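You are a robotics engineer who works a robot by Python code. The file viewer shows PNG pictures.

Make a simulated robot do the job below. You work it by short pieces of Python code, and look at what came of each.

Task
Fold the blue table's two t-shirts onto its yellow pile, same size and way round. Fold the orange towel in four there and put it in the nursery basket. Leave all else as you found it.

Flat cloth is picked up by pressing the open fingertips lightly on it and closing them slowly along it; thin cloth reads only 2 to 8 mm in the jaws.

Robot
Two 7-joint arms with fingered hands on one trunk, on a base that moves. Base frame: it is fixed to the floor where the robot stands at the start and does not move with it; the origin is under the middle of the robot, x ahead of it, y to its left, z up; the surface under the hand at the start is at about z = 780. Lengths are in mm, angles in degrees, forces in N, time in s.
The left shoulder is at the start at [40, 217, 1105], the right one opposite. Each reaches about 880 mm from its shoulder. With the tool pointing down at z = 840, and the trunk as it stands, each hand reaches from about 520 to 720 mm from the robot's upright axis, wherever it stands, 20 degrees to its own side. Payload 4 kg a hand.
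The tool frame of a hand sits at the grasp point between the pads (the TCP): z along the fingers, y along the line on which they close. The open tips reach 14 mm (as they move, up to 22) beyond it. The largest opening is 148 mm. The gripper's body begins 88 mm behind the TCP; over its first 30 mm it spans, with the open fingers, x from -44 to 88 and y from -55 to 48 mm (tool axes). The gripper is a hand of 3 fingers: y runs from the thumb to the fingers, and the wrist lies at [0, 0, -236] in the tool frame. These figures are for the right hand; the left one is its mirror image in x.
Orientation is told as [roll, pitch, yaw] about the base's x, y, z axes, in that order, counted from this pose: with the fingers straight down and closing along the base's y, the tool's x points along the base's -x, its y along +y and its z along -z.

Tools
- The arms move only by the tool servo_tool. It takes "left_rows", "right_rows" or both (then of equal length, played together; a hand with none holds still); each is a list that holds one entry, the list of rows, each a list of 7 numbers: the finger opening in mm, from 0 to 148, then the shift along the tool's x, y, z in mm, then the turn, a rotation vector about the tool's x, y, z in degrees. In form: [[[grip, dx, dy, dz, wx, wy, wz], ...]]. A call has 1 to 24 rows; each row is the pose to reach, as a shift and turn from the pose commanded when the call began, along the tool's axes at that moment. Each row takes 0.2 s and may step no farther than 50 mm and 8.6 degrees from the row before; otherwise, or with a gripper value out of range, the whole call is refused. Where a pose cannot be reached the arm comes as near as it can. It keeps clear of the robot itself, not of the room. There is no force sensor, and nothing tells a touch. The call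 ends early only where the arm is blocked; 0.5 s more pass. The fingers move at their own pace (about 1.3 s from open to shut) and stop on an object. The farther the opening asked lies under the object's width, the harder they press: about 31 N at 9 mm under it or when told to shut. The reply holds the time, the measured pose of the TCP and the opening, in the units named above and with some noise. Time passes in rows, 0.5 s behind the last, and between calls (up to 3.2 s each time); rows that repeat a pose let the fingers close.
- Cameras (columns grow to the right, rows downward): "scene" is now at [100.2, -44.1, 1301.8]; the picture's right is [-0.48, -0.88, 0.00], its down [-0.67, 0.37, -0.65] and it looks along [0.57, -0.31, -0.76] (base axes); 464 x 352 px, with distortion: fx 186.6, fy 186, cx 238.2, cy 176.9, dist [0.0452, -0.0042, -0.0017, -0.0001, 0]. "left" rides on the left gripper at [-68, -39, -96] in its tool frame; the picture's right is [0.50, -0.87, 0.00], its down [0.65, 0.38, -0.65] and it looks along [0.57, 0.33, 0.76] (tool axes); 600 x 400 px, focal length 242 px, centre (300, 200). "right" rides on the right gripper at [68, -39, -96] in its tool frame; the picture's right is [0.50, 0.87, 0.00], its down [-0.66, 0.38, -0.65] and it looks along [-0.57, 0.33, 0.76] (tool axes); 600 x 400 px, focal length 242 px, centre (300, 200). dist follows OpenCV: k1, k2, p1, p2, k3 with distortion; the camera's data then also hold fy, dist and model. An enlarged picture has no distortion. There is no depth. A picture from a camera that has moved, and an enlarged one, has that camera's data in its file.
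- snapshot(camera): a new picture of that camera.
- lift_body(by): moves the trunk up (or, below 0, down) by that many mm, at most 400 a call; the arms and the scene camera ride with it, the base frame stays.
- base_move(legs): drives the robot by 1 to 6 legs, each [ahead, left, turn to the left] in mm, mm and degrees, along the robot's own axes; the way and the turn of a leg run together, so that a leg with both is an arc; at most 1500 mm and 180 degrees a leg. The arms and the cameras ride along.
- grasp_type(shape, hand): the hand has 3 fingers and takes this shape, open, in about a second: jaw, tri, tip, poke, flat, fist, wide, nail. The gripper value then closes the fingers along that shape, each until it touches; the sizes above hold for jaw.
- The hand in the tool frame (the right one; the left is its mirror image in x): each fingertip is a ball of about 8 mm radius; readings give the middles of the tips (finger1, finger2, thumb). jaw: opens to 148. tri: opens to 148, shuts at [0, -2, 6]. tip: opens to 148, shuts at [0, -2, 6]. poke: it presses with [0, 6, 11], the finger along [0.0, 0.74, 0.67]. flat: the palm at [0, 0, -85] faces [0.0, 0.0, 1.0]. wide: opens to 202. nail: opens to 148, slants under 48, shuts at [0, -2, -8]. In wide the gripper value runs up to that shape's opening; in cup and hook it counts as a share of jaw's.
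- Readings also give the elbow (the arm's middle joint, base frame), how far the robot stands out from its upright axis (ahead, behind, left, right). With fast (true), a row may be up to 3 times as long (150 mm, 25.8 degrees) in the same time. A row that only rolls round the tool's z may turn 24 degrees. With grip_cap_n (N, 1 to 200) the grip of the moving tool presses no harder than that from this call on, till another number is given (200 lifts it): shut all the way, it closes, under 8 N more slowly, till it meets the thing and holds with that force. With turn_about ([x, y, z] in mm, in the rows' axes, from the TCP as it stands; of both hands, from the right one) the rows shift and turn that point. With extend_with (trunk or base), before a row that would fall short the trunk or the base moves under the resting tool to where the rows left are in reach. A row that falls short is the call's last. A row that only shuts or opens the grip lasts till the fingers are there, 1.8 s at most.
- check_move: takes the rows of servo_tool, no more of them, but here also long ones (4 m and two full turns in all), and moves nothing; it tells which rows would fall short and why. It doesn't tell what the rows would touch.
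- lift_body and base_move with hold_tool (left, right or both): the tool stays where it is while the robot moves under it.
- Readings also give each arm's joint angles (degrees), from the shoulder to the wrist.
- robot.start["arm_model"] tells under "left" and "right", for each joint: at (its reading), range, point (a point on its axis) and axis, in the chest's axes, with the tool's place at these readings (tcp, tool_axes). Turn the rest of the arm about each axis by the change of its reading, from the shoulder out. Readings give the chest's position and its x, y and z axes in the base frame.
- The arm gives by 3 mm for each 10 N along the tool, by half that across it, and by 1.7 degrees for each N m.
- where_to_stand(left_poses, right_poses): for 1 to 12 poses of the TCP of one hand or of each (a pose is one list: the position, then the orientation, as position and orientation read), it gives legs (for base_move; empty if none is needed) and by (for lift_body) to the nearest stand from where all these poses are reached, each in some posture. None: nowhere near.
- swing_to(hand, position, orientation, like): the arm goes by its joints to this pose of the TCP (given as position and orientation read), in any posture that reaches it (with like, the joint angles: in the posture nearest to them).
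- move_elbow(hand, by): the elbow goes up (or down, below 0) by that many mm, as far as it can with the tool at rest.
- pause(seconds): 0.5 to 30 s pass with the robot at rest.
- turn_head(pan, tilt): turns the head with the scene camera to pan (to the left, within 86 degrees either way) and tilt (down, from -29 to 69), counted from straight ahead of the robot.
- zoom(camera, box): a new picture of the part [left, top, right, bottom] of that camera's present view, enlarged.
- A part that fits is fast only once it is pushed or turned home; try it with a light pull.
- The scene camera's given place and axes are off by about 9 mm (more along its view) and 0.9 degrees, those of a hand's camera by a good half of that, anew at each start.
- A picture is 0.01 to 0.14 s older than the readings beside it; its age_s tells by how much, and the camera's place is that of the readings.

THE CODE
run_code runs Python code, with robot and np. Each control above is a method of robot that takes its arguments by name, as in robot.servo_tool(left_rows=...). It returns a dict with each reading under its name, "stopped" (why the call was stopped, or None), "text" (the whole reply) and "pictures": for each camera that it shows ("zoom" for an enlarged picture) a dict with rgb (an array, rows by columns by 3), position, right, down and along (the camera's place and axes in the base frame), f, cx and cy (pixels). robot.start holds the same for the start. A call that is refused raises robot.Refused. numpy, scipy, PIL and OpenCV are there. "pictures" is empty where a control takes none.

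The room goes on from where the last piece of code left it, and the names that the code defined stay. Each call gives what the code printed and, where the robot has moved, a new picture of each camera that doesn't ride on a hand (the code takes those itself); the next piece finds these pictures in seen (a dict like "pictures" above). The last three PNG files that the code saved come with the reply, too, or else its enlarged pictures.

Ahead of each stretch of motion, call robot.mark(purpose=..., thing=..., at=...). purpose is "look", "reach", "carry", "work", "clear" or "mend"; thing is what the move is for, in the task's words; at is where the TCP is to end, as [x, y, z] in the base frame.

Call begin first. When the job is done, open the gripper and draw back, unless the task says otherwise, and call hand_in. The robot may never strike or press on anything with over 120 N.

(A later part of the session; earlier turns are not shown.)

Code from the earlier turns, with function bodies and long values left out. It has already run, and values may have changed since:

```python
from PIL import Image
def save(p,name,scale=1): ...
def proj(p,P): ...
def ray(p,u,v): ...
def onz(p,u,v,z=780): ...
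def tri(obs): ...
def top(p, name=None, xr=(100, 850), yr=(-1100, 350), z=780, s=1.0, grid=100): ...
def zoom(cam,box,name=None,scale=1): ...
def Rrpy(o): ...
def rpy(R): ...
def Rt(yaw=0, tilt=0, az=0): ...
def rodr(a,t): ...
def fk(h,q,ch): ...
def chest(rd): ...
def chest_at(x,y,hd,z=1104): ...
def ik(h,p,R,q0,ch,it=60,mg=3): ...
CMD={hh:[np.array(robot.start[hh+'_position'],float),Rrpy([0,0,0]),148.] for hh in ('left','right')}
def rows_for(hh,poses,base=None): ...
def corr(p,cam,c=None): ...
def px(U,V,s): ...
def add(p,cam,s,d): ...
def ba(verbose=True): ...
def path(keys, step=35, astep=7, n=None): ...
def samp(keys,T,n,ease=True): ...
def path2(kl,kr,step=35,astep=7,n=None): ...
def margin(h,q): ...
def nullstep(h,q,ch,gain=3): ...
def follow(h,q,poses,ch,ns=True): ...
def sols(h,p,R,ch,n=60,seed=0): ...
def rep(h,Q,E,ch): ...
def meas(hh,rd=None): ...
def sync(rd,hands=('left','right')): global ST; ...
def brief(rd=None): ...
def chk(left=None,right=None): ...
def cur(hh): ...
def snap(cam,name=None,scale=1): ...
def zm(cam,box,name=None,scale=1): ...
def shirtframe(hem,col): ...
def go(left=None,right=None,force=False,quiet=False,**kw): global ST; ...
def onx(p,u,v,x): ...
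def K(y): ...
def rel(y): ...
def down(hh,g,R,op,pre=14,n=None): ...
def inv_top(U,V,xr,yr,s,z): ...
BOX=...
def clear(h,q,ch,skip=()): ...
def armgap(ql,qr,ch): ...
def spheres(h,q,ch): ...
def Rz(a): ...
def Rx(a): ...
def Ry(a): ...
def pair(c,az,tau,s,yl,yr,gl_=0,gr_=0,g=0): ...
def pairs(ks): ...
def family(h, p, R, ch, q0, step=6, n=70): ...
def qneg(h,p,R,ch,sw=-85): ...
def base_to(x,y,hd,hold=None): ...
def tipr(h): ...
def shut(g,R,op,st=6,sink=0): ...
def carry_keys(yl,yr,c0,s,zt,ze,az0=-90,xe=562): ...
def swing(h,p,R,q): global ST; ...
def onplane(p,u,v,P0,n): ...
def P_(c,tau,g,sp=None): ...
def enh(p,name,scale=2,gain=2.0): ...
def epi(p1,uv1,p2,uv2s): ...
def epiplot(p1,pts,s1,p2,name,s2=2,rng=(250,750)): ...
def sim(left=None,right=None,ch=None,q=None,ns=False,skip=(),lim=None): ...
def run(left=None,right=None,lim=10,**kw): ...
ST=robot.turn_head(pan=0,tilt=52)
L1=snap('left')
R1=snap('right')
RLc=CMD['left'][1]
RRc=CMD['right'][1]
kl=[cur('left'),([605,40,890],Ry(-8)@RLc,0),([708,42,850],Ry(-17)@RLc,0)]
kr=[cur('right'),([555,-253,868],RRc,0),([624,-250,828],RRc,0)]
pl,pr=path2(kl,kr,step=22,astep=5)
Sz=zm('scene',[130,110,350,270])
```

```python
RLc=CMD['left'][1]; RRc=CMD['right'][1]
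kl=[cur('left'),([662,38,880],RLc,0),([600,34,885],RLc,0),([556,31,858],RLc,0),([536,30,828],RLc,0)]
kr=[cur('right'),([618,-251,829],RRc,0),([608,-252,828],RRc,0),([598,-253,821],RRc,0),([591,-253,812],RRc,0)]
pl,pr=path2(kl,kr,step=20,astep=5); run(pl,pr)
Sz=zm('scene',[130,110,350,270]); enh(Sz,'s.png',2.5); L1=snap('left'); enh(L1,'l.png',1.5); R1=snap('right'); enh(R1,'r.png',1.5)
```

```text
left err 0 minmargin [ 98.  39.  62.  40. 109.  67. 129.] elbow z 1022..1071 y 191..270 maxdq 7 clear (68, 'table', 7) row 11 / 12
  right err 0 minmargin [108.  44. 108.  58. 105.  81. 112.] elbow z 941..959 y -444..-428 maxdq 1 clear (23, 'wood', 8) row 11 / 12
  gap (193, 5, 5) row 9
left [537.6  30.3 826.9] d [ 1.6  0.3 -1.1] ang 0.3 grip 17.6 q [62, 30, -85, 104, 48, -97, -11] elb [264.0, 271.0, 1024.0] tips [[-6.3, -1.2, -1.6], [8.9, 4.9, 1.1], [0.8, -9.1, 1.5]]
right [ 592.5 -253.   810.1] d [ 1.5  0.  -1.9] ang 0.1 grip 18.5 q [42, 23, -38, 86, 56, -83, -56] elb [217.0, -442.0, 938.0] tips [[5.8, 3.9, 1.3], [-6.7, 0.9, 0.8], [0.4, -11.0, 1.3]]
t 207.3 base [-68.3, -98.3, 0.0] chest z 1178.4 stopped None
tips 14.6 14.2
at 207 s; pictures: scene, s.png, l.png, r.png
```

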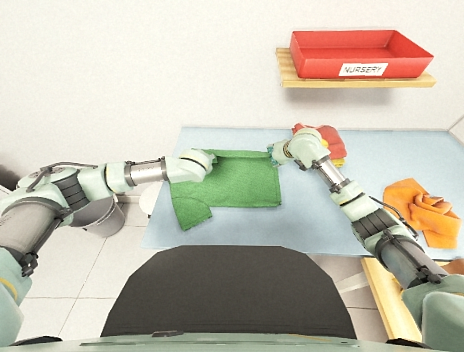

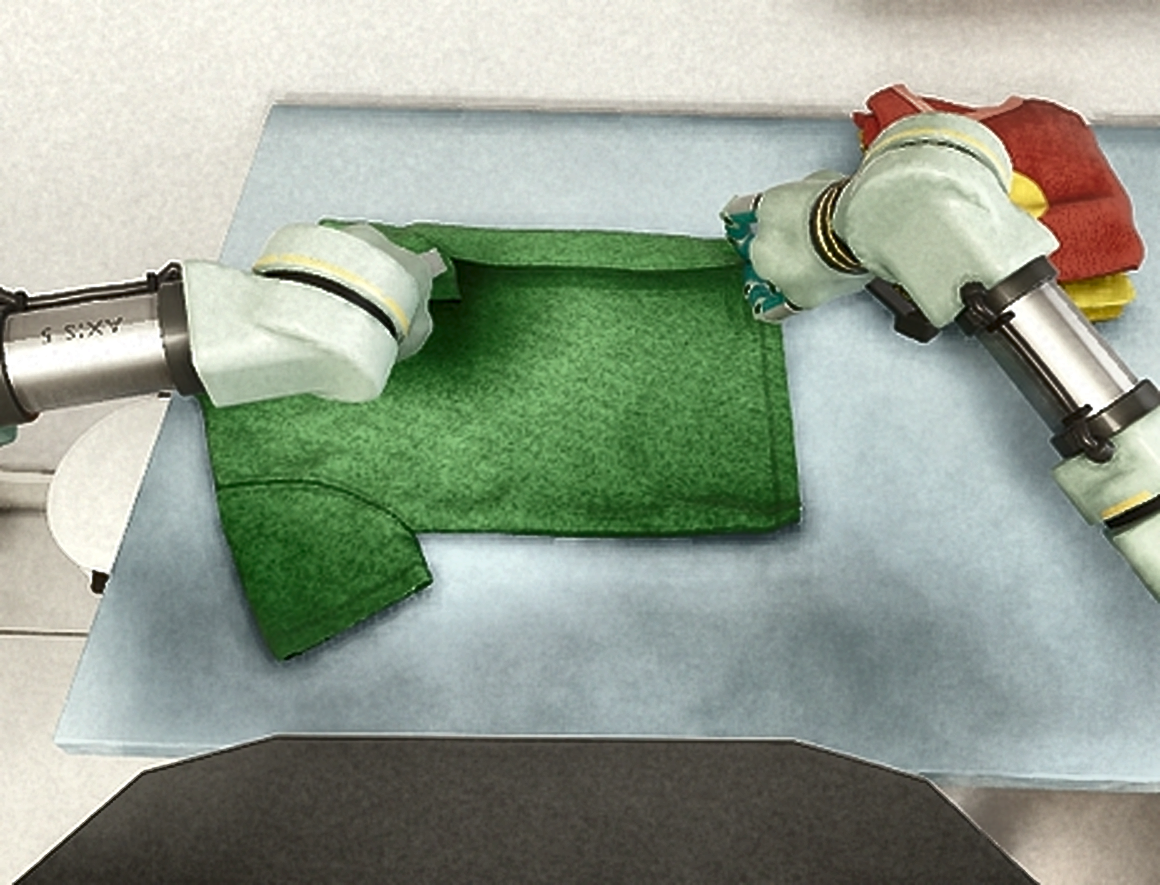

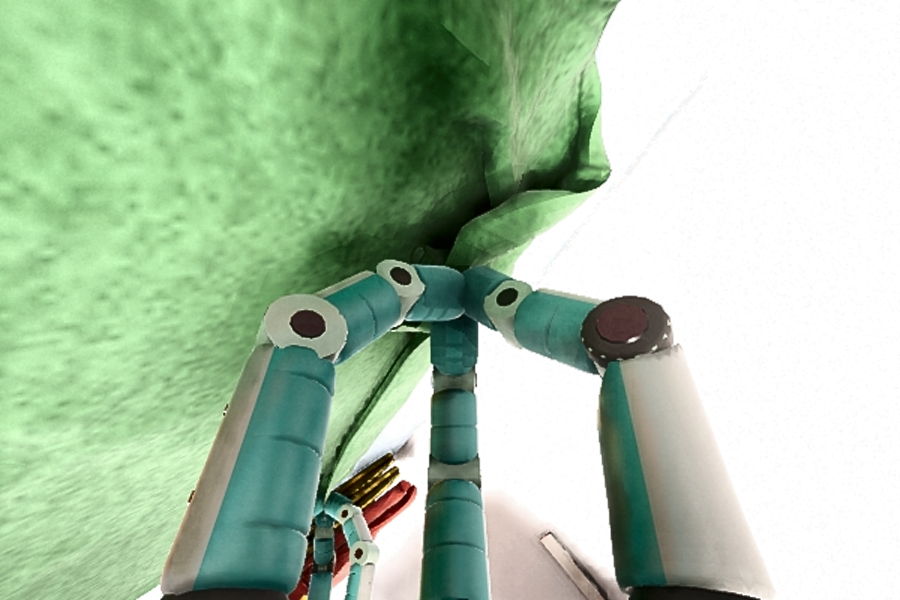

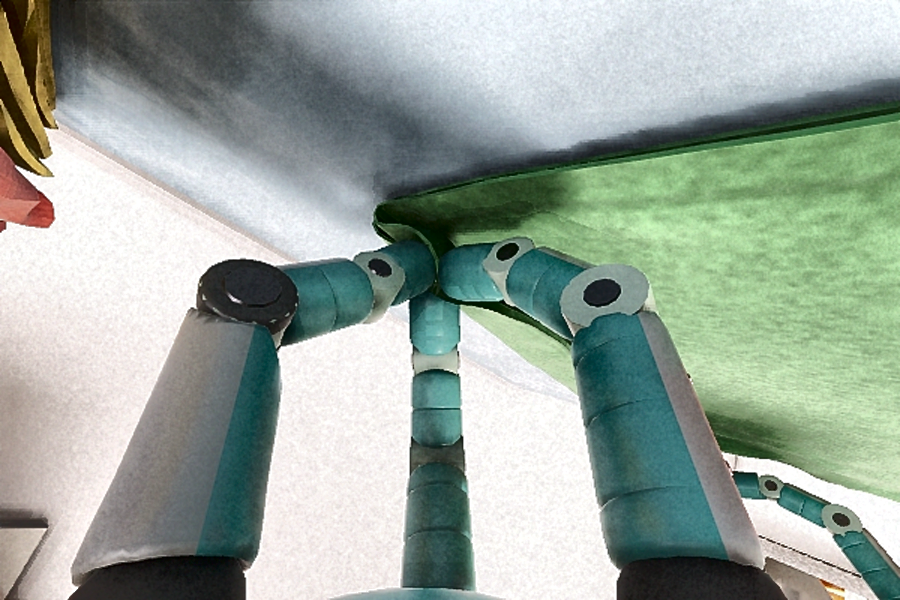

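```python
top(Sz,'t.png',xr=(250,720),yr=(-350,200),z=795,s=2,grid=50)
print('hem fold',[onplane(R1,*px(375,215,1.5),[0,y,0],np.array([0,1,0])).round() for y in (-255,-265,-275)])
print('shoulder',[onz(L1,*px(610,178,1.5),z).round() for z in (785,795,805)], tri([(L1,*px(610,178,1.5)),(Sz,*px(323,220,2.5))]))
```

```text
hem fold [array([ 656., -255.,  775.]), array([ 636., -265.,  784.]), array([ 616., -275.,  794.])]
shoulder [array([763.,  77., 785.]), array([724.,  79., 795.]), array([685.,  81., 805.])] (array([619.2,  85. , 822.1]), array([0.1, 0.1]))
at 207 s; pictures: t.png
```

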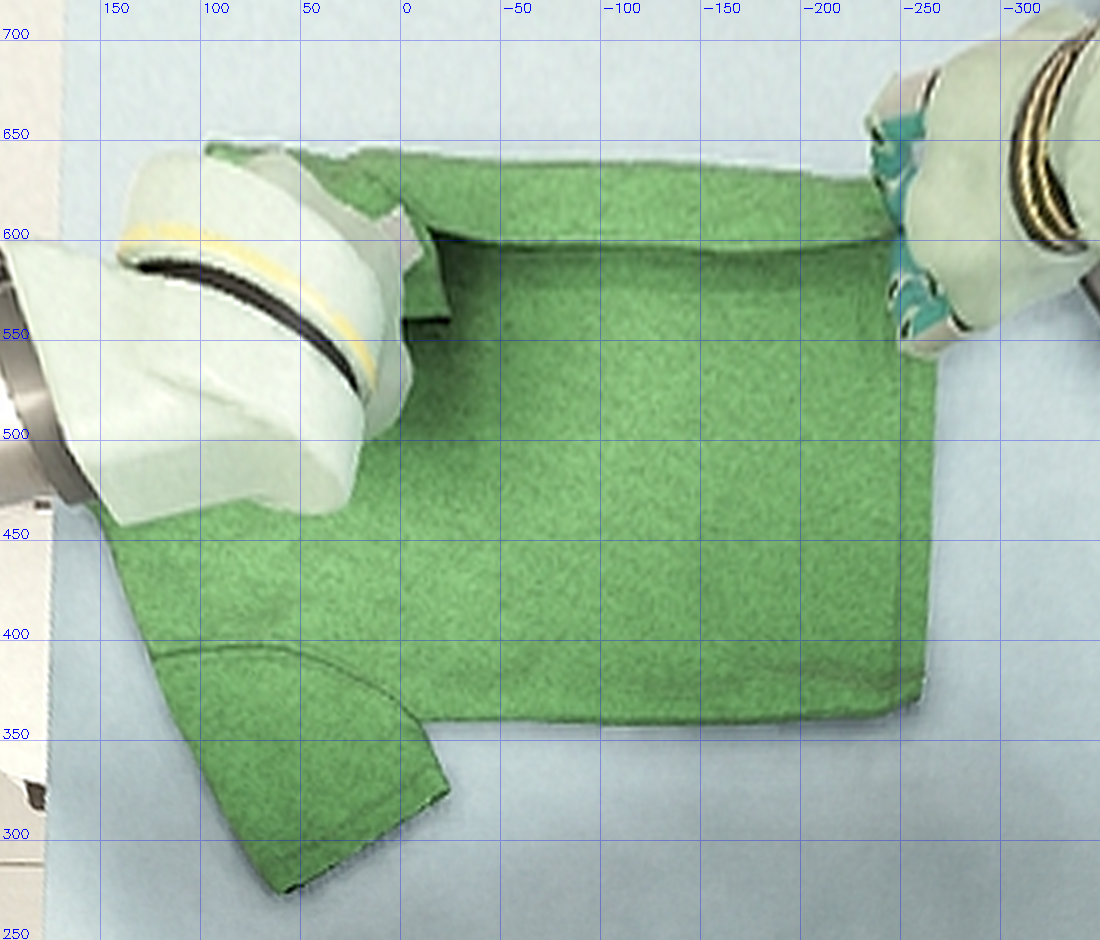

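```python
pl=[([528,29,825],RLc,0),([519,28,820],RLc,0),([515,28,818],RLc,14),([509,28,819],RLc,30),([500,28,822],RLc,44),([486,29,832],RLc,50),([468,30,852],RLc,50)]
pr=[([583,-253,811],RRc,0),([574,-254,809],RRc,0),([571,-254,809],RRc,14),([565,-255,812],RRc,30),([556,-257,818],RRc,44),([543,-260,830],RRc,50),([525,-263,850],RRc,50)]
a,b=path2([pl[-1],([400,48,890],Rt(125,15,0),40),([325,66,890],Rt(100,0),32)],[pr[-1],([450,-262,880],Rt(35,18,10),40),([385,-250,880],Rt(45,0),32)],step=35,astep=7.5)
robot.mark(purpose='reach',thing='green t-shirt',at=[298,62,794])
print(sim(pl+a,pr+b),chk(pl+a,pr+b))
```

```text
left err 0 minmargin [ 94.  52.  61.  19.  45.  48. 123.] elbow z 1010..1109 y 271..337 maxdq 9 clear (58, 'table', 7) row 2 / 18
  right err 0 minmargin [103.  47.  84.  32.  41.  27. 116.] elbow z 929..1042 y -494..-444 maxdq 7 clear (9, 'wood', 8) row 4 / 18
  gap (192, 5, 5) row 0
{'left': array([  76.,   41.,  -82.,  125.,  119., -116.,  -49.]), 'right': array([  62.,   33.,  -63.,  110.,  123., -137.,  -14.])} every row is in reach
at 207 s; pictures: scene
```

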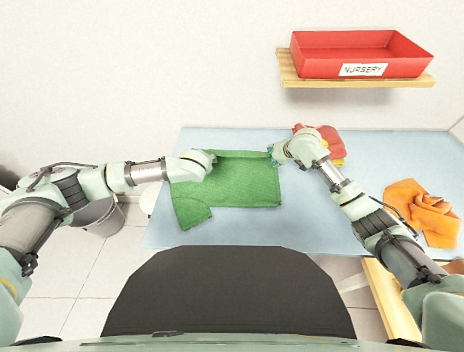

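```python
robot.mark(purpose='work',thing='green t-shirt',at=[519,28,820])
a,b=path2([pl[-1],([435,50,885],Rt(128,22,-5),40),([410,75,905],Rt(115,8,-30),32)],[pr[-1],([450,-262,880],Rt(35,18,10),40),([385,-250,880],Rt(45,0),32)],step=35,astep=7.5)
run(pl+a,pr+b,lim=5)
Sz=zm('scene',[160,130,300,240]); enh(Sz,'s.png',2.5); L1=snap('left'); enh(L1,'l.png',1.5); R1=snap('right'); enh(R1,'r.png',1.5)
```

```text
left err 0 minmargin [ 93.  52.  61.  23.  53.  49. 121.] elbow z 1010..1119 y 271..341 maxdq 8 clear (58, 'table', 7) row 2 / 15
  right err 0 minmargin [103.  47.  84.  32.  41.  26. 116.] elbow z 929..1041 y -493..-444 maxdq 10 clear (9, 'wood', 8) row 4 / 15
  gap (192, 5, 5) row 0
left [412.2  75.6 903.9] d [ 2.2  0.6 -1.1] ang 0.1 grip 30.9 q [78, 42, -81, 113, 111, -107, -52] elb [254.0, 341.0, 1123.0] tips [[-20.6, 11.6, 6.1], [20.1, 10.7, 5.5], [0.1, -23.8, 5.9]]
right [ 386.9 -250.3  878.9] d [ 1.9 -0.3 -1.1] ang 0.1 grip 29.6 q [63, 33, -64, 111, 123, -137, -13] elb [263.0, -492.0, 1044.0] tips [[17.9, 10.1, 5.0], [-17.3, 10.2, 5.8], [-0.3, -21.9, 5.4]]
t 211.0 base [-68.3, -98.3, 0.0] chest z 1178.0 stopped None
tips 40.5 36.1
at 211 s; pictures: scene, s.png, l.png, r.png
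```

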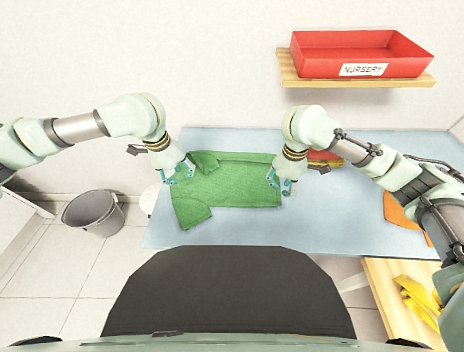

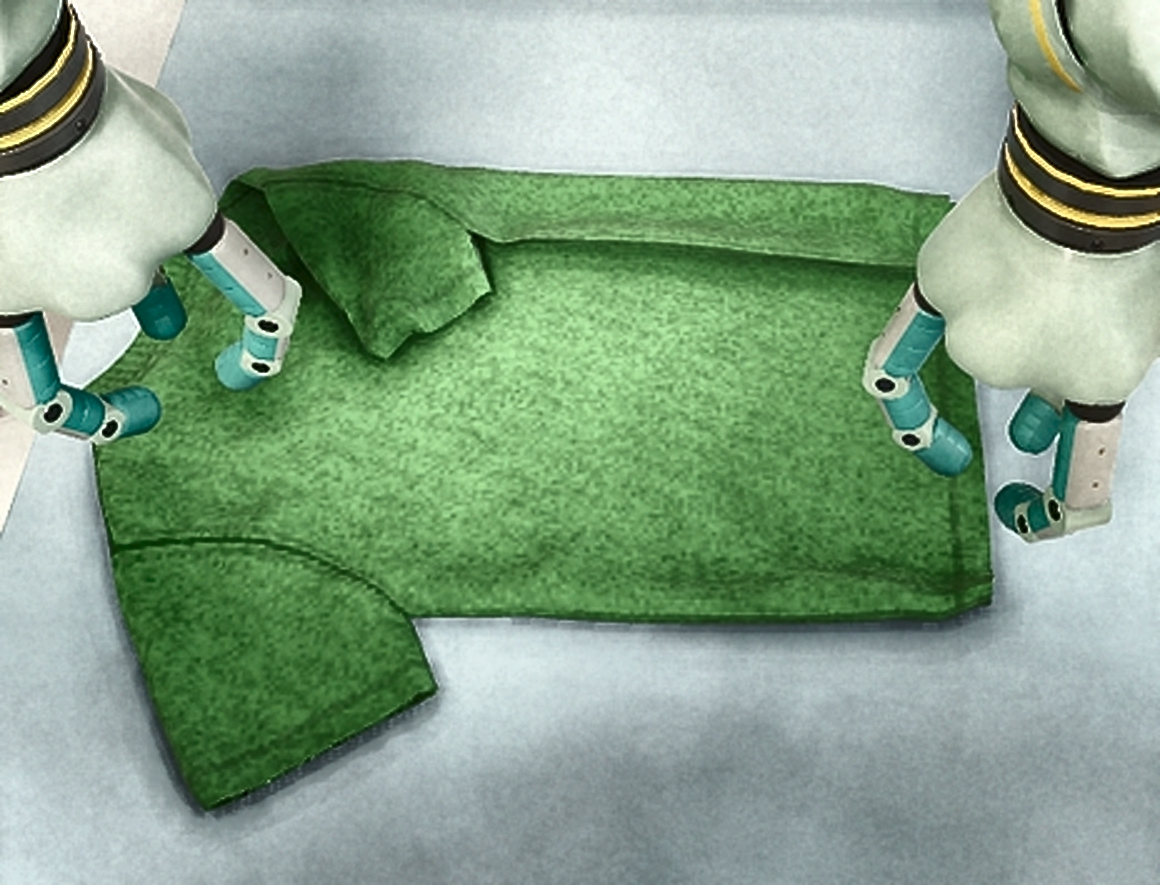

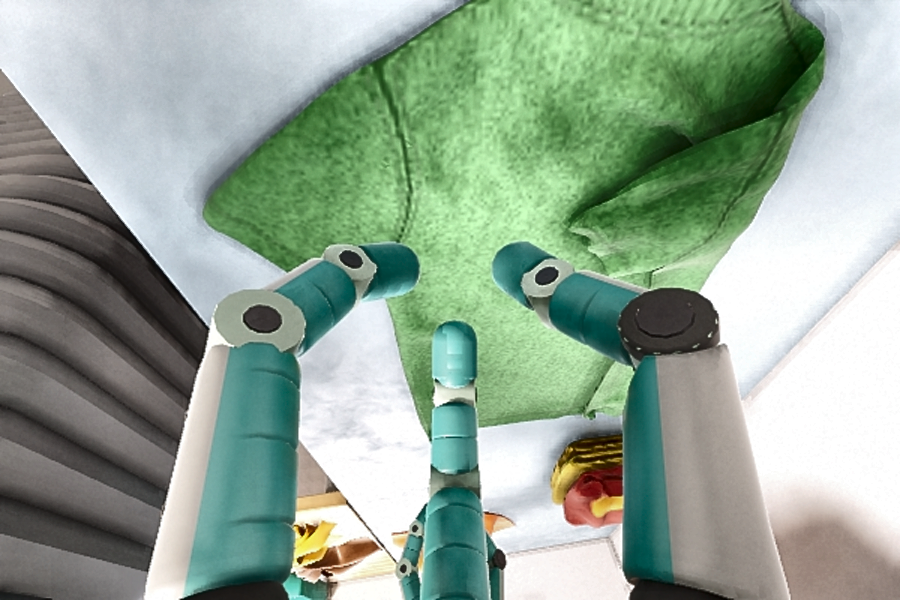

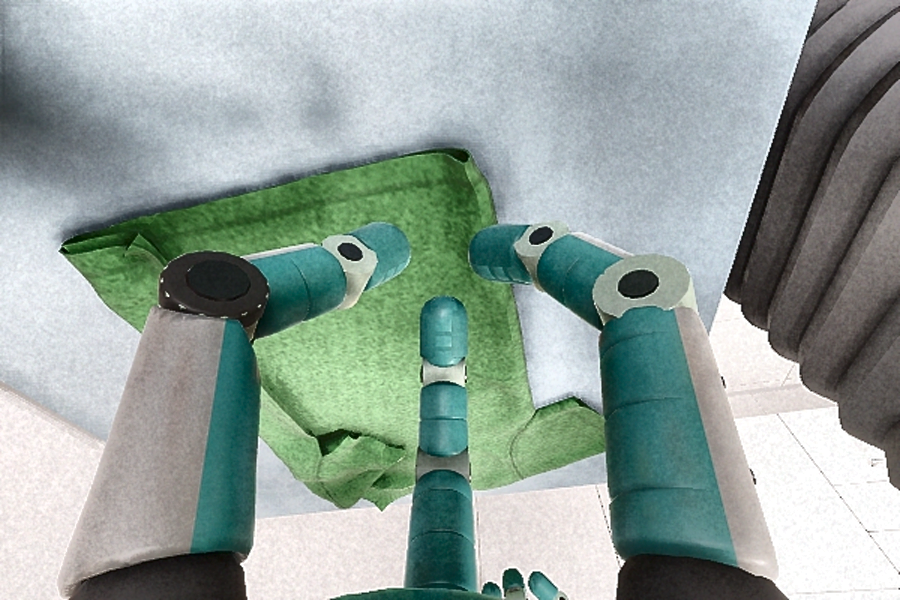

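```python
top(Sz,'t.png',xr=(250,720),yr=(-350,200),z=787,s=2,grid=50)
a=zm('right',[270,70,360,140]); enh(a,'a.png',1.5)
print('hem far fold',onz(R1,*px(60,248,1.5),788).round(),'near corner',onz(R1,*px(470,150,1.5),785).round(),'sleeve tip',onz(L1,*px(203,213,1.5),783).round())
print(tri([(Sz,*px(950,197,2.5)),(R1,*px(60,248,1.5))]),tri([(Sz,*px(385,358,2.5)),(L1,*px(570,224,1.5))]),tri([(Sz,*px(243,180,2.5)),(L1,*px(812,68,1.5))]))
```

```text
hem far fold [ 620. -271.  788.] near corner [ 370. -260.  785.] sleeve tip [278.  61. 783.]
(array([ 615.9, -271.8,  791.8]), array([0.7, 0.7])) (array([507.2,  18.3, 785.5]), array([0.5, 0.5])) (array([614.5, 103.5, 800.8]), array([0.4, 0.4]))
at 211 s; pictures: t.png, a.png
```

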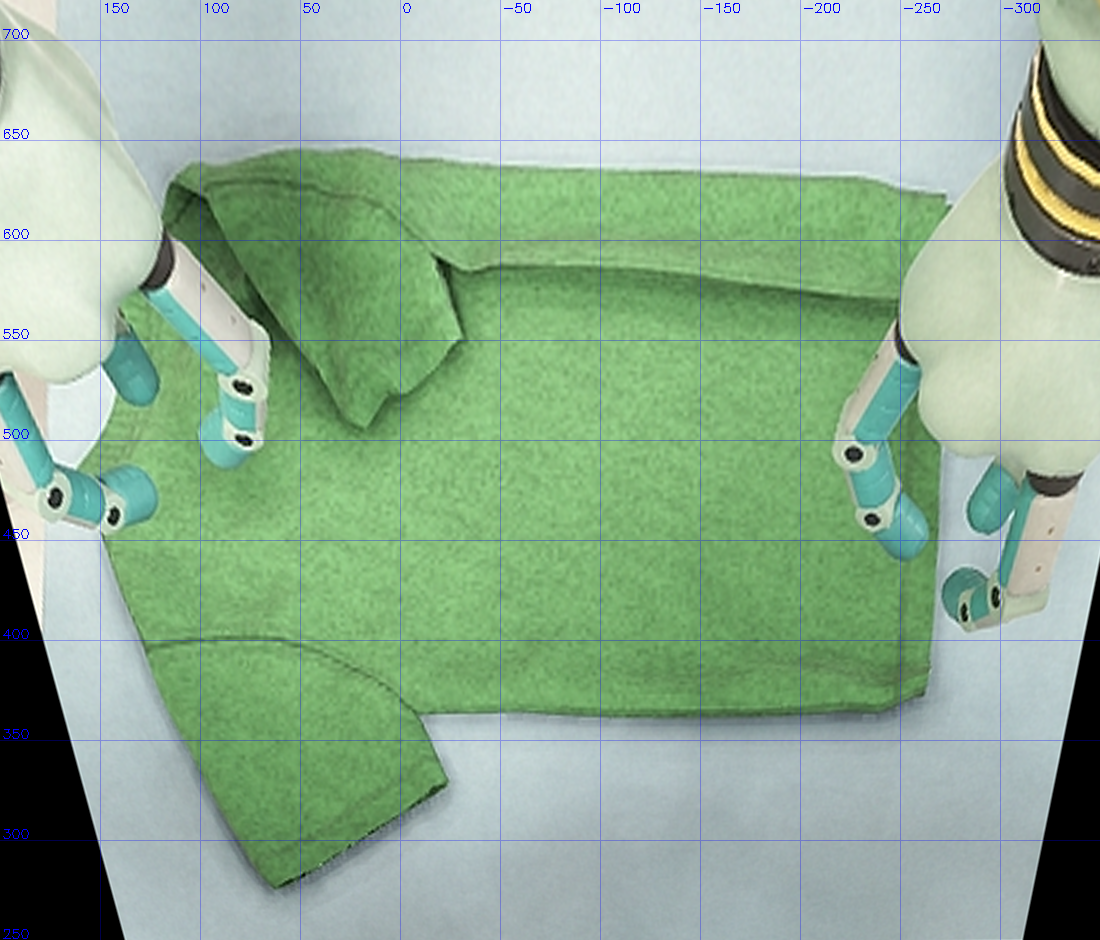

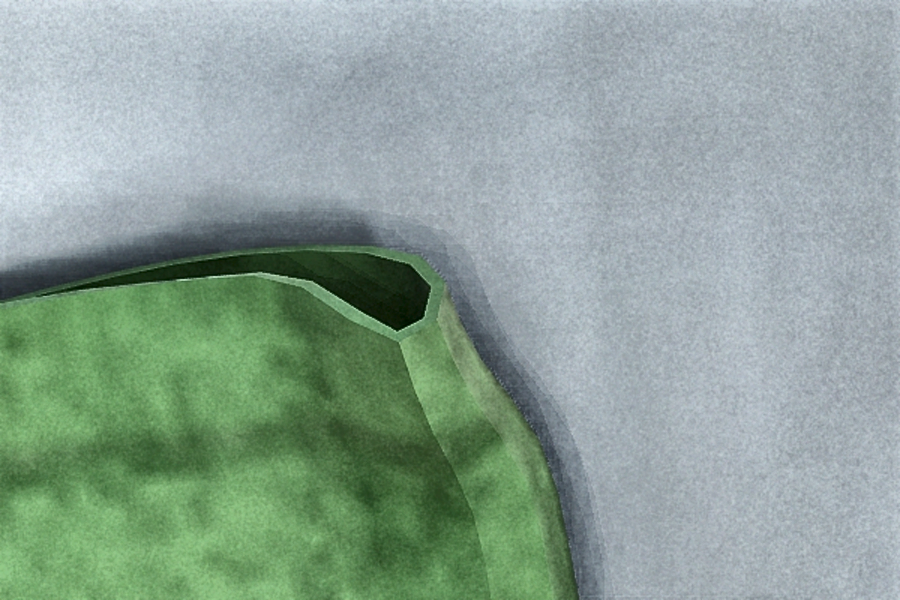

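```python
sync(ST); CMD['left'][1]=Rt(115,8,-30); CMD['right'][1]=Rt(45)
gl=np.array([298,58,794.]); gr=np.array([382,-247,794.]); Rl=Rt(90); Rr=Rt(30)
robot.mark(purpose='reach',thing='green t-shirt',at=gl.tolist())
a,b=path2([cur('left'),(gl+[15,3,60],Rt(97,2,-30),30),(gl+[0,0,14],Rl,30)],[cur('right'),(gr+[1,0,50],Rt(37),32),(gr+[0,0,14],Rr,32)],step=28)
a+=[(gl+[0,0,dz],Rl,30) for dz in (6,1.5,0)]+shut(gl,Rl,32,sink=1.5); b+=[(gr+[0,0,dz],Rr,32) for dz in (6,1.5,0)]+shut(gr,Rr,32,sink=1.5)
run(a,b)
a=zm('left',[170,80,430,260]); b=zm('right',[170,80,430,260]); Image.fromarray(np.hstack([a['rgb'],b['rgb']])).save('z.png')
```

```text
left err 0 minmargin [ 92.  63.  59.  17.  53.  54. 110.] elbow z 1045..1120 y 331..345 maxdq 5 clear (75, 'table', 4) row 11 / 16
  right err 0 minmargin [108.  53.  84.  34.  41.  27. 158.] elbow z 977..1041 y -489..-477 maxdq 4 clear (61, 'wood', 8) row 12 / 16
  gap (212, 0, 0) row 6
left [297.7  57.6 793.4] d [-0.3 -0.4  0.9] ang 0.3 grip 18.7 q [64, 40, -88, 125, 100, -109, -61] elb [237.0, 331.0, 1047.0] tips [[-8.2, 4.1, 0.9], [7.5, 4.6, 0.3], [0.4, -10.2, 2.3]]
right [ 382.  -246.2  793.4] d [0.  0.8 0.9] ang 0.3 grip 19.3 q [50, 30, -61, 106, 106, -131, -9] elb [234.0, -479.0, 981.0] tips [[6.6, 3.7, 0.9], [-7.4, 4.1, 1.0], [-0.3, -9.6, 1.9]]
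t 215.1 base [-68.3, -98.4, 0.0] chest z 1177.5 stopped None
tips 16.3 14.8
at 215 s; pictures: scene, z.png
```

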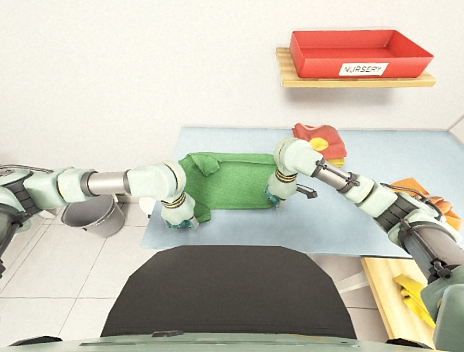

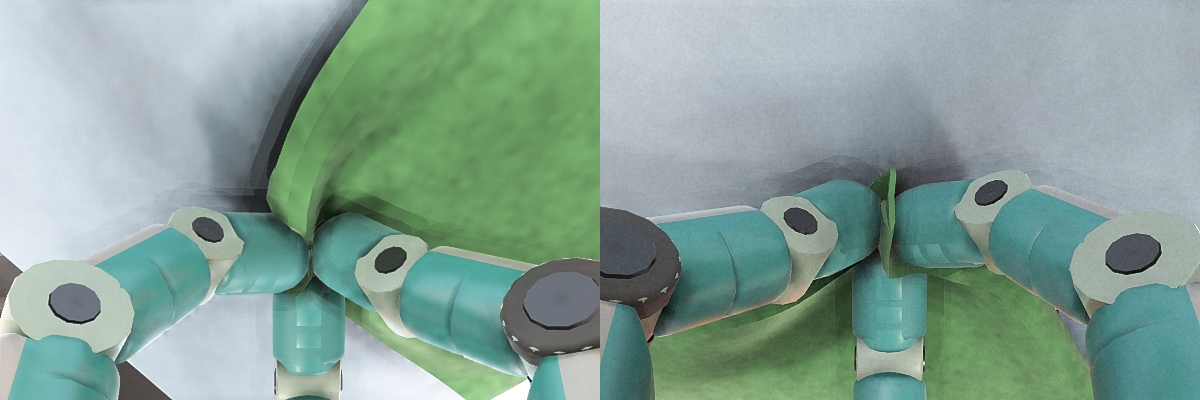

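```python
robot.mark(purpose='work',thing='green t-shirt',at=[527,58,826])
kl=[cur('left'),([318,58,828],Rl,0),([380,58,872],Rt(90,-3),0),([446,58,886],Rt(90,-7),0),([500,58,863],Rt(90,-10),0),([527,58,828],Rt(90,-10),0)]
kr=[cur('right'),([391,-247,810],Rr,0),([415,-247,826],Rt(30,-3),0),([446,-248,831],Rt(30,-7),0),([468,-248,824],Rt(30,-11),0),([481,-249,810],Rt(30,-13),0)]
pl,pr=path2(kl,kr,step=22); run(pl,pr)
Sz=zm('scene',[160,130,300,240]); top(Sz,'t.png',xr=(300,720),yr=(-350,200),z=792,s=2,grid=50); L1=snap('left'); enh(L1,'l.png',1.5); R1=snap('right'); enh(R1,'r.png',1.5)
```

```text
left err 0 minmargin [91. 38. 60. 20. 38. 44. 64.] elbow z 1052..1117 y 184..331 maxdq 8 clear (85, 'table', 4) row 0 / 15
  right err 0 minmargin [108.  39.  86.  38.  46.  27. 141.] elbow z 983..1027 y -478..-393 maxdq 5 clear (19, 'shelf', 0) row 13 / 15
  gap (204, 5, 4) row 7
left [527.4  57.7 827.2] d [ 0.4 -0.3 -0.8] ang 0.1 grip 18.7 q [75, 16, -78, 52, 118, -116, -107] elb [318.0, 191.0, 1089.0] tips [[-8.2, 4.1, 0.9], [7.5, 2.6, 1.1], [0.4, -10.2, 2.3]]
right [ 481.1 -248.7  809.5] d [ 0.1  0.3 -0.5] ang 0.1 grip 19.1 q [62, 17, -58, 65, 115, -136, -29] elb [294.0, -399.0, 1026.0] tips [[6.6, 3.7, 0.9], [-7.4, 4.1, 1.0], [-0.3, -9.6, 1.9]]
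t 218.8 base [-68.3, -98.3, 0.0] chest z 1177.9 stopped None
tips 15.7 14.8
at 221 s; pictures: scene, t.png, l.png, r.png
```

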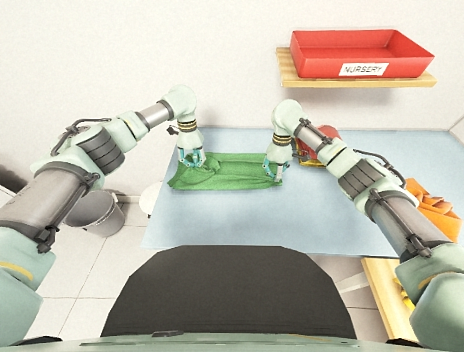

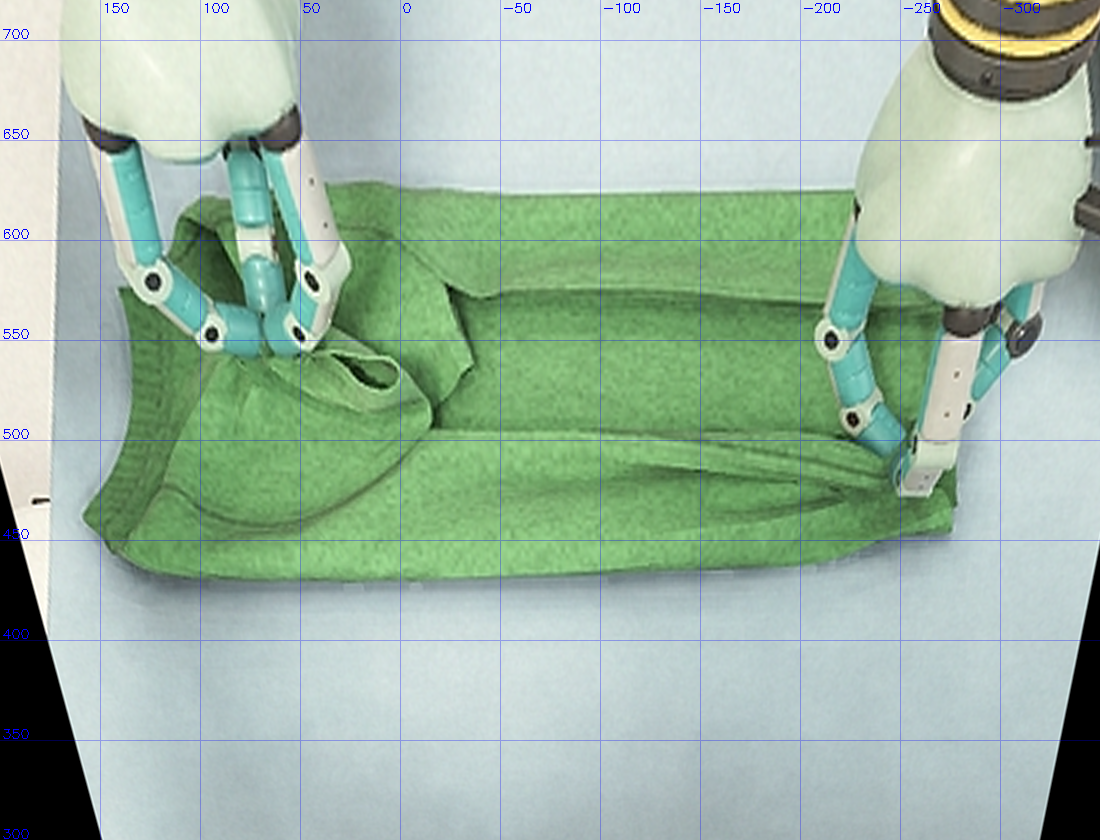

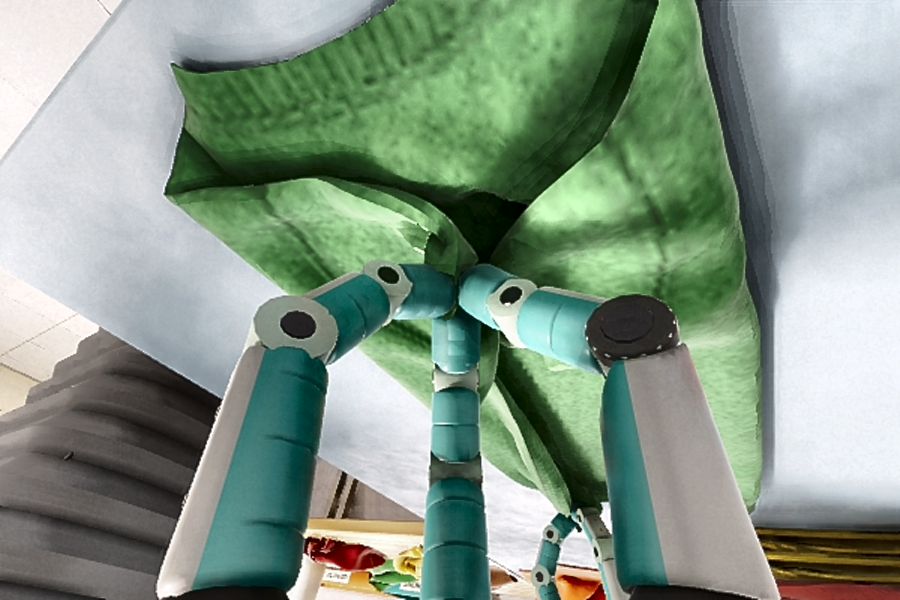

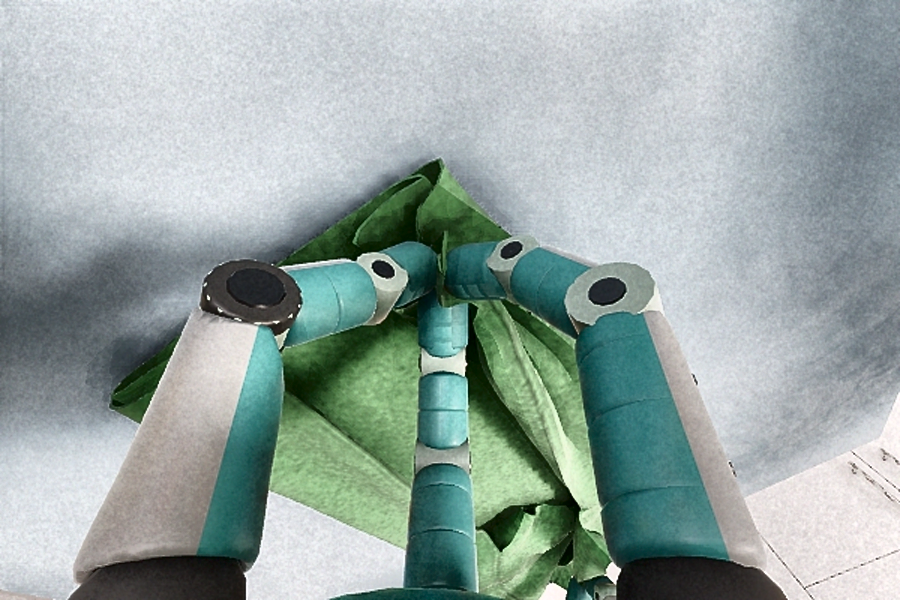

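```python
pl=[([538,56,827],Rt(90,-9),0),([549,54,824],Rt(90,-7),0),([556,53,822],Rt(90,-5),12),([567,52,821],Rt(90,-2),24),([581,51,822],Rt(90,2),30),([596,50,825],Rt(90,6),30),([606,50,838],Rt(90,10),30),([606,45,865],Rt(92,13),30),([590,30,895],Rt(95,13),36)]
pr=[([485,-249,809],Rt(30,-11),0),([490,-249,808],Rt(30,-9),0),([496,-249,807],Rt(30,-6),12),([506,-250,806],Rt(30,-3),24),([518,-251,806],Rt(30,1),30),([530,-252,808],Rt(30,5),30),([534,-254,824],Rt(30,9),30),([515,-265,855],Rt(27,10),32),([480,-290,885],Rt(22,10),36)]
a,b=path2([pl[-1],([560,10,905],Rt(100,10),44)],[pr[-1],([390,-350,920],Rt(10,8),40)],step=38)
run(pl+a,pr+b)
Sz=zm('scene',[160,130,300,240]); top(Sz,'t.png',xr=(350,700),yr=(-350,200),z=795,s=2.2,grid=50); L1=snap('left'); enh(L1,'l.png',1.5); R1=snap('right'); enh(R1,'r.png',1.5)
```

```text
left err 0 minmargin [89. 35. 66. 42. 48. 50. 55.] elbow z 1086..1126 y 168..210 maxdq 11 clear (103, 'table', 4) row 3 / 13
  right err 0 minmargin [108.  40.  90.  25.  44.  29. 132.] elbow z 1002..1073 y -573..-397 maxdq 14 clear (21, 'shelf', 0) row 0 / 13
  gap (199, 1, 0) row 3
Traceback (most recent call last):
  File "code87", line 5, in <module>
    run(pl+a,pr+b)
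    ~~~^^^^^^^^^^^
  File "code69", line 14, in run
    sim(left,right,lim=lim); go(left,right,**kw); print('tips',tipr('left'),tipr('right'))
                             ~~^^^^^^^^^^^^^^^^^
  File "code17", line 10, in go
    rd=robot.servo_tool(**arg,**kw); ST=rd; LOG.append(rd['text'])
Refused: row 9 steps farther than a row can; nothing moved
at 225 s; pictures: scene
```

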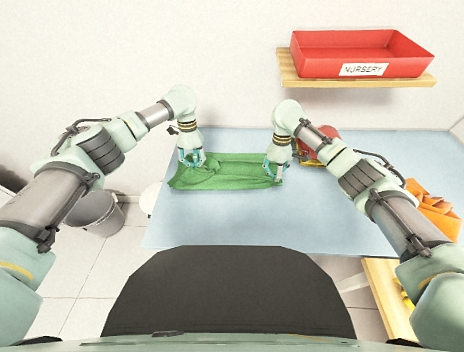

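```python
pr[-1]=([488,-283,880],Rt(23,10),36)
a,b=path2([pl[-1],([560,10,905],Rt(100,10),44)],[pr[-1],([390,-350,920],Rt(10,8),40)],step=32)
run(pl+a,pr+b)
Sz=zm('scene',[160,130,300,240]); top(Sz,'t.png',xr=(350,700),yr=(-350,200),z=795,s=2.2,grid=50); L1=snap('left'); enh(L1,'l.png',1.5); R1=snap('right'); enh(R1,'r.png',1.5)
```

```text
left err 0 minmargin [89. 35. 66. 42. 48. 50. 55.] elbow z 1086..1126 y 168..210 maxdq 11 clear (103, 'table', 4) row 3 / 14
  right err 0 minmargin [108.  40.  90.  25.  44.  29. 132.] elbow z 1002..1074 y -573..-397 maxdq 12 clear (21, 'shelf', 0) row 0 / 14
  gap (199, 1, 0) row 3
left [559.6   8.5 904.9] d [-0.4 -1.5 -0.1] ang 0.3 grip 41.4 q [81, 19, -80, 73, 105, -107, -84] elb [321.0, 210.0, 1126.0] tips [[-24.9, 15.6, 5.7], [26.1, 15.0, 6.1], [0.4, -30.3, 6.7]]
right [ 389.9 -350.4  919.7] d [-0.1 -0.4 -0.3] ang 0.1 grip 39.5 q [64, 49, -59, 120, 120, -130, 9] elb [209.0, -577.0, 1079.0] tips [[24.5, 13.4, 5.9], [-24.3, 14.4, 5.3], [-0.1, -26.1, 6.3]]
t 232.5 base [-68.3, -98.3, 0.0] chest z 1177.2 stopped None
tips 51.8 47.5
at 233 s; pictures: scene, t.png, l.png, r.png
```

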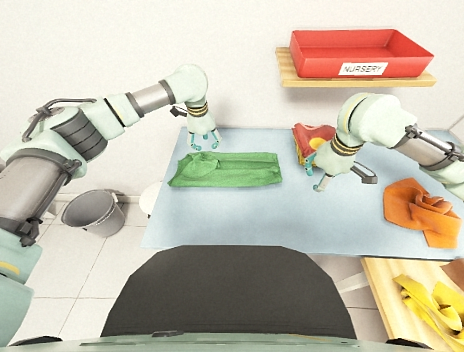

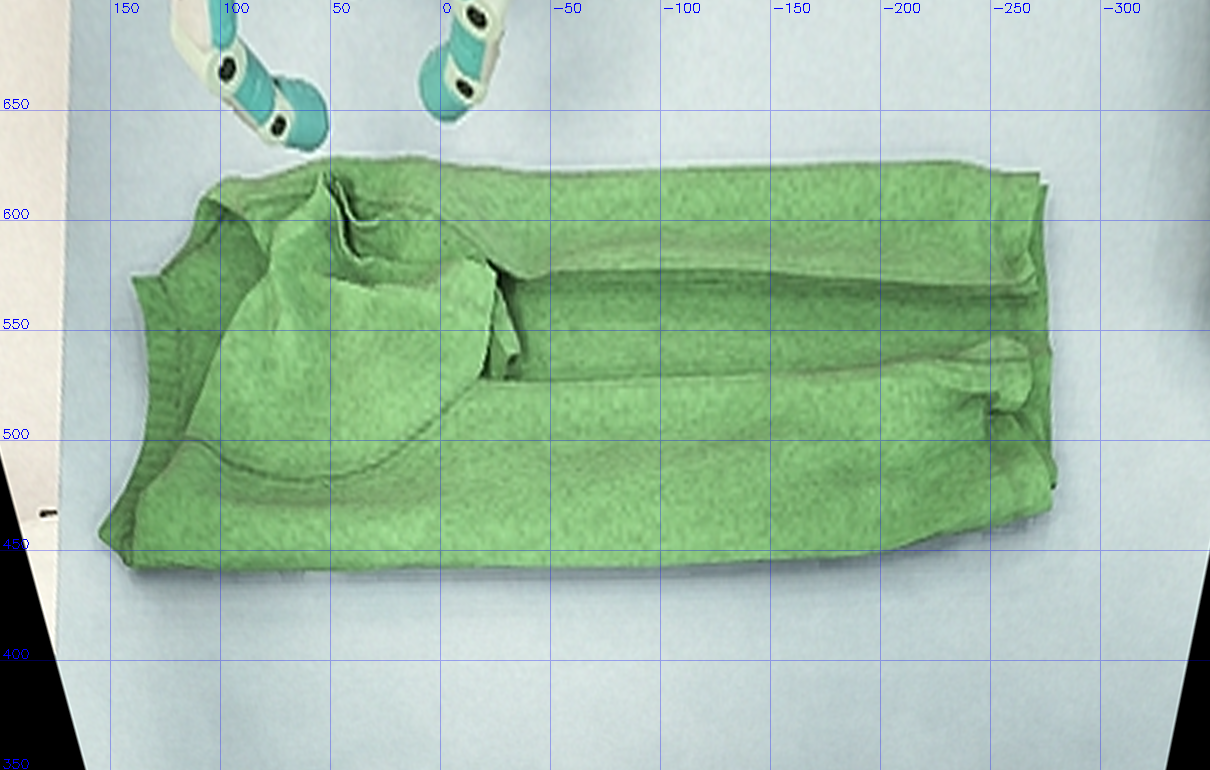

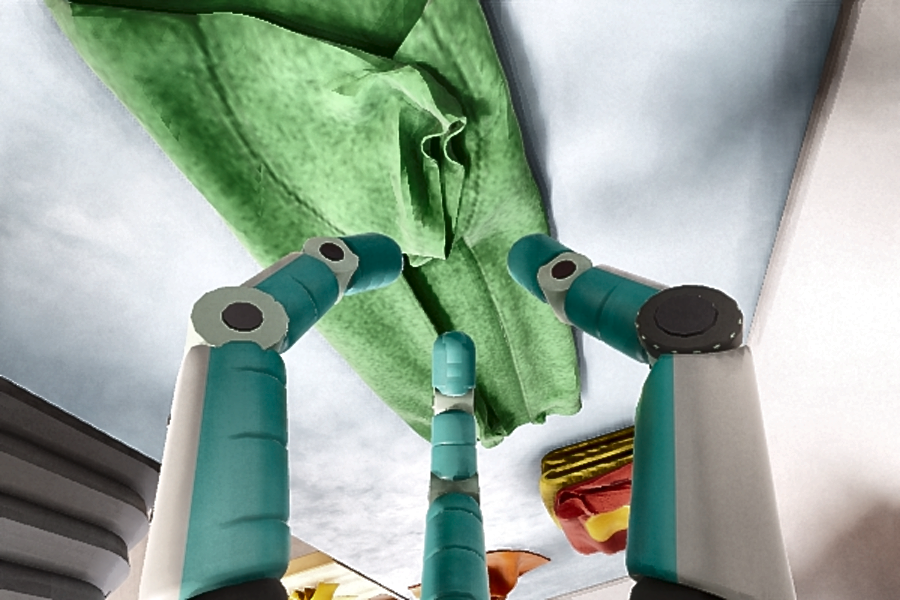

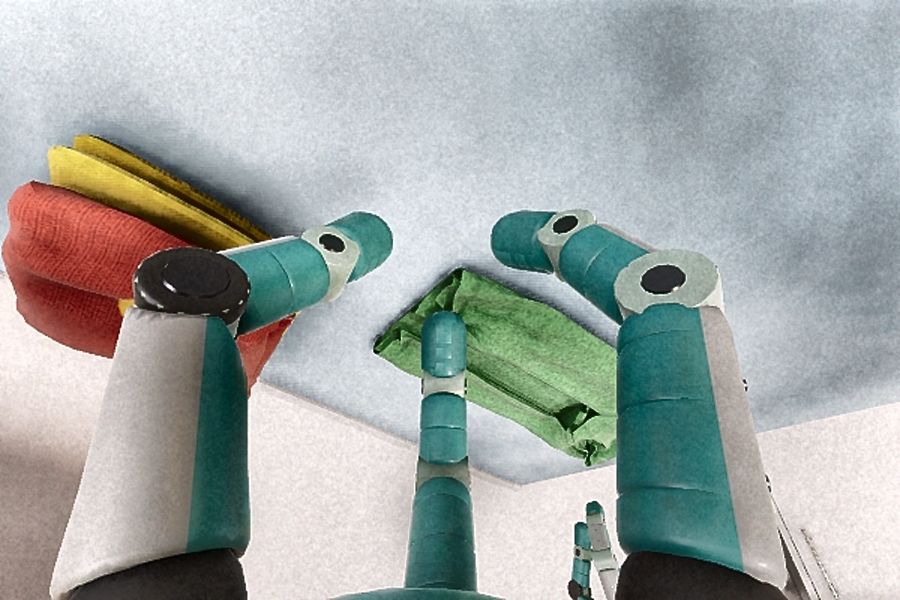

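```python
robot.mark(purpose='reach',thing='green t-shirt',at=[546,-253,794])
base_to(0,-124,-9.7,hold='left')
Rh=Rt(120,5,-75)
pl=path([cur('left'),([545,-110,885],Rt(112,14,-70),56),([540,-205,848],Rt(120,12,-75),56)],step=35)
run(left=pl)
L1=snap('left'); enh(L1,'l.png',2); Sz=zm('scene',[245,110,330,175],'s.png',2); R1=snap('right','r.png',2)
```

```text
left [558.3  10.7 905.7] d [0. 0. 0.] ang 0.0 grip 41.4 q [80, 44, -83, 105, 108, -108, -66] elb [390.0, 262.0, 1134.0] tips [[-24.9, 15.6, 5.7], [26.1, 15.0, 6.1], [0.4, -30.3, 6.7]]
right [ 408.6 -448.6  920.3] d [0. 0. 0.] ang 0.0 grip 39.5 q [64, 49, -59, 120, 120, -130, 9] elb [193.0, -642.0, 1079.0] tips [[24.5, 13.4, 5.9], [-24.3, 14.4, 5.3], [-0.1, -26.1, 6.3]]
t 234.8 base [-2.2, -128.4, -9.6] chest z 1177.2 stopped None
  left err 0 minmargin [ 90.  40.  64.  41.  56.  58. 107.] elbow z 1082..1129 y 103..251 maxdq 5 clear (39, 'shelf', 0) row 7 / 8
  gap (193, 5, 5) row 7
left [ 540.8 -205.3  847.7] d [ 0.8 -0.3 -0.3] ang 0.1 grip 53.3 q [74, 18, -83, 85, 103, -94, -46] elb [428.0, 106.0, 1086.0] tips [[-31.4, 18.0, 7.4], [30.2, 18.5, 5.2], [-0.3, -35.4, 6.0]]
right [ 408.9 -449.7  919.7] d [ 0.3 -1.1 -0.6] ang 0.1 grip 39.5 q [64, 49, -59, 120, 120, -130, 9] elb [193.0, -642.0, 1079.0] tips [[24.5, 13.4, 5.9], [-24.3, 14.4, 5.3], [-0.1, -26.1, 6.3]]
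t 236.8 base [-2.3, -128.4, -9.6] chest z 1177.2 stopped None
tips 61.8 47.5
at 237 s; pictures: scene, l.png, s.png, r.png
```

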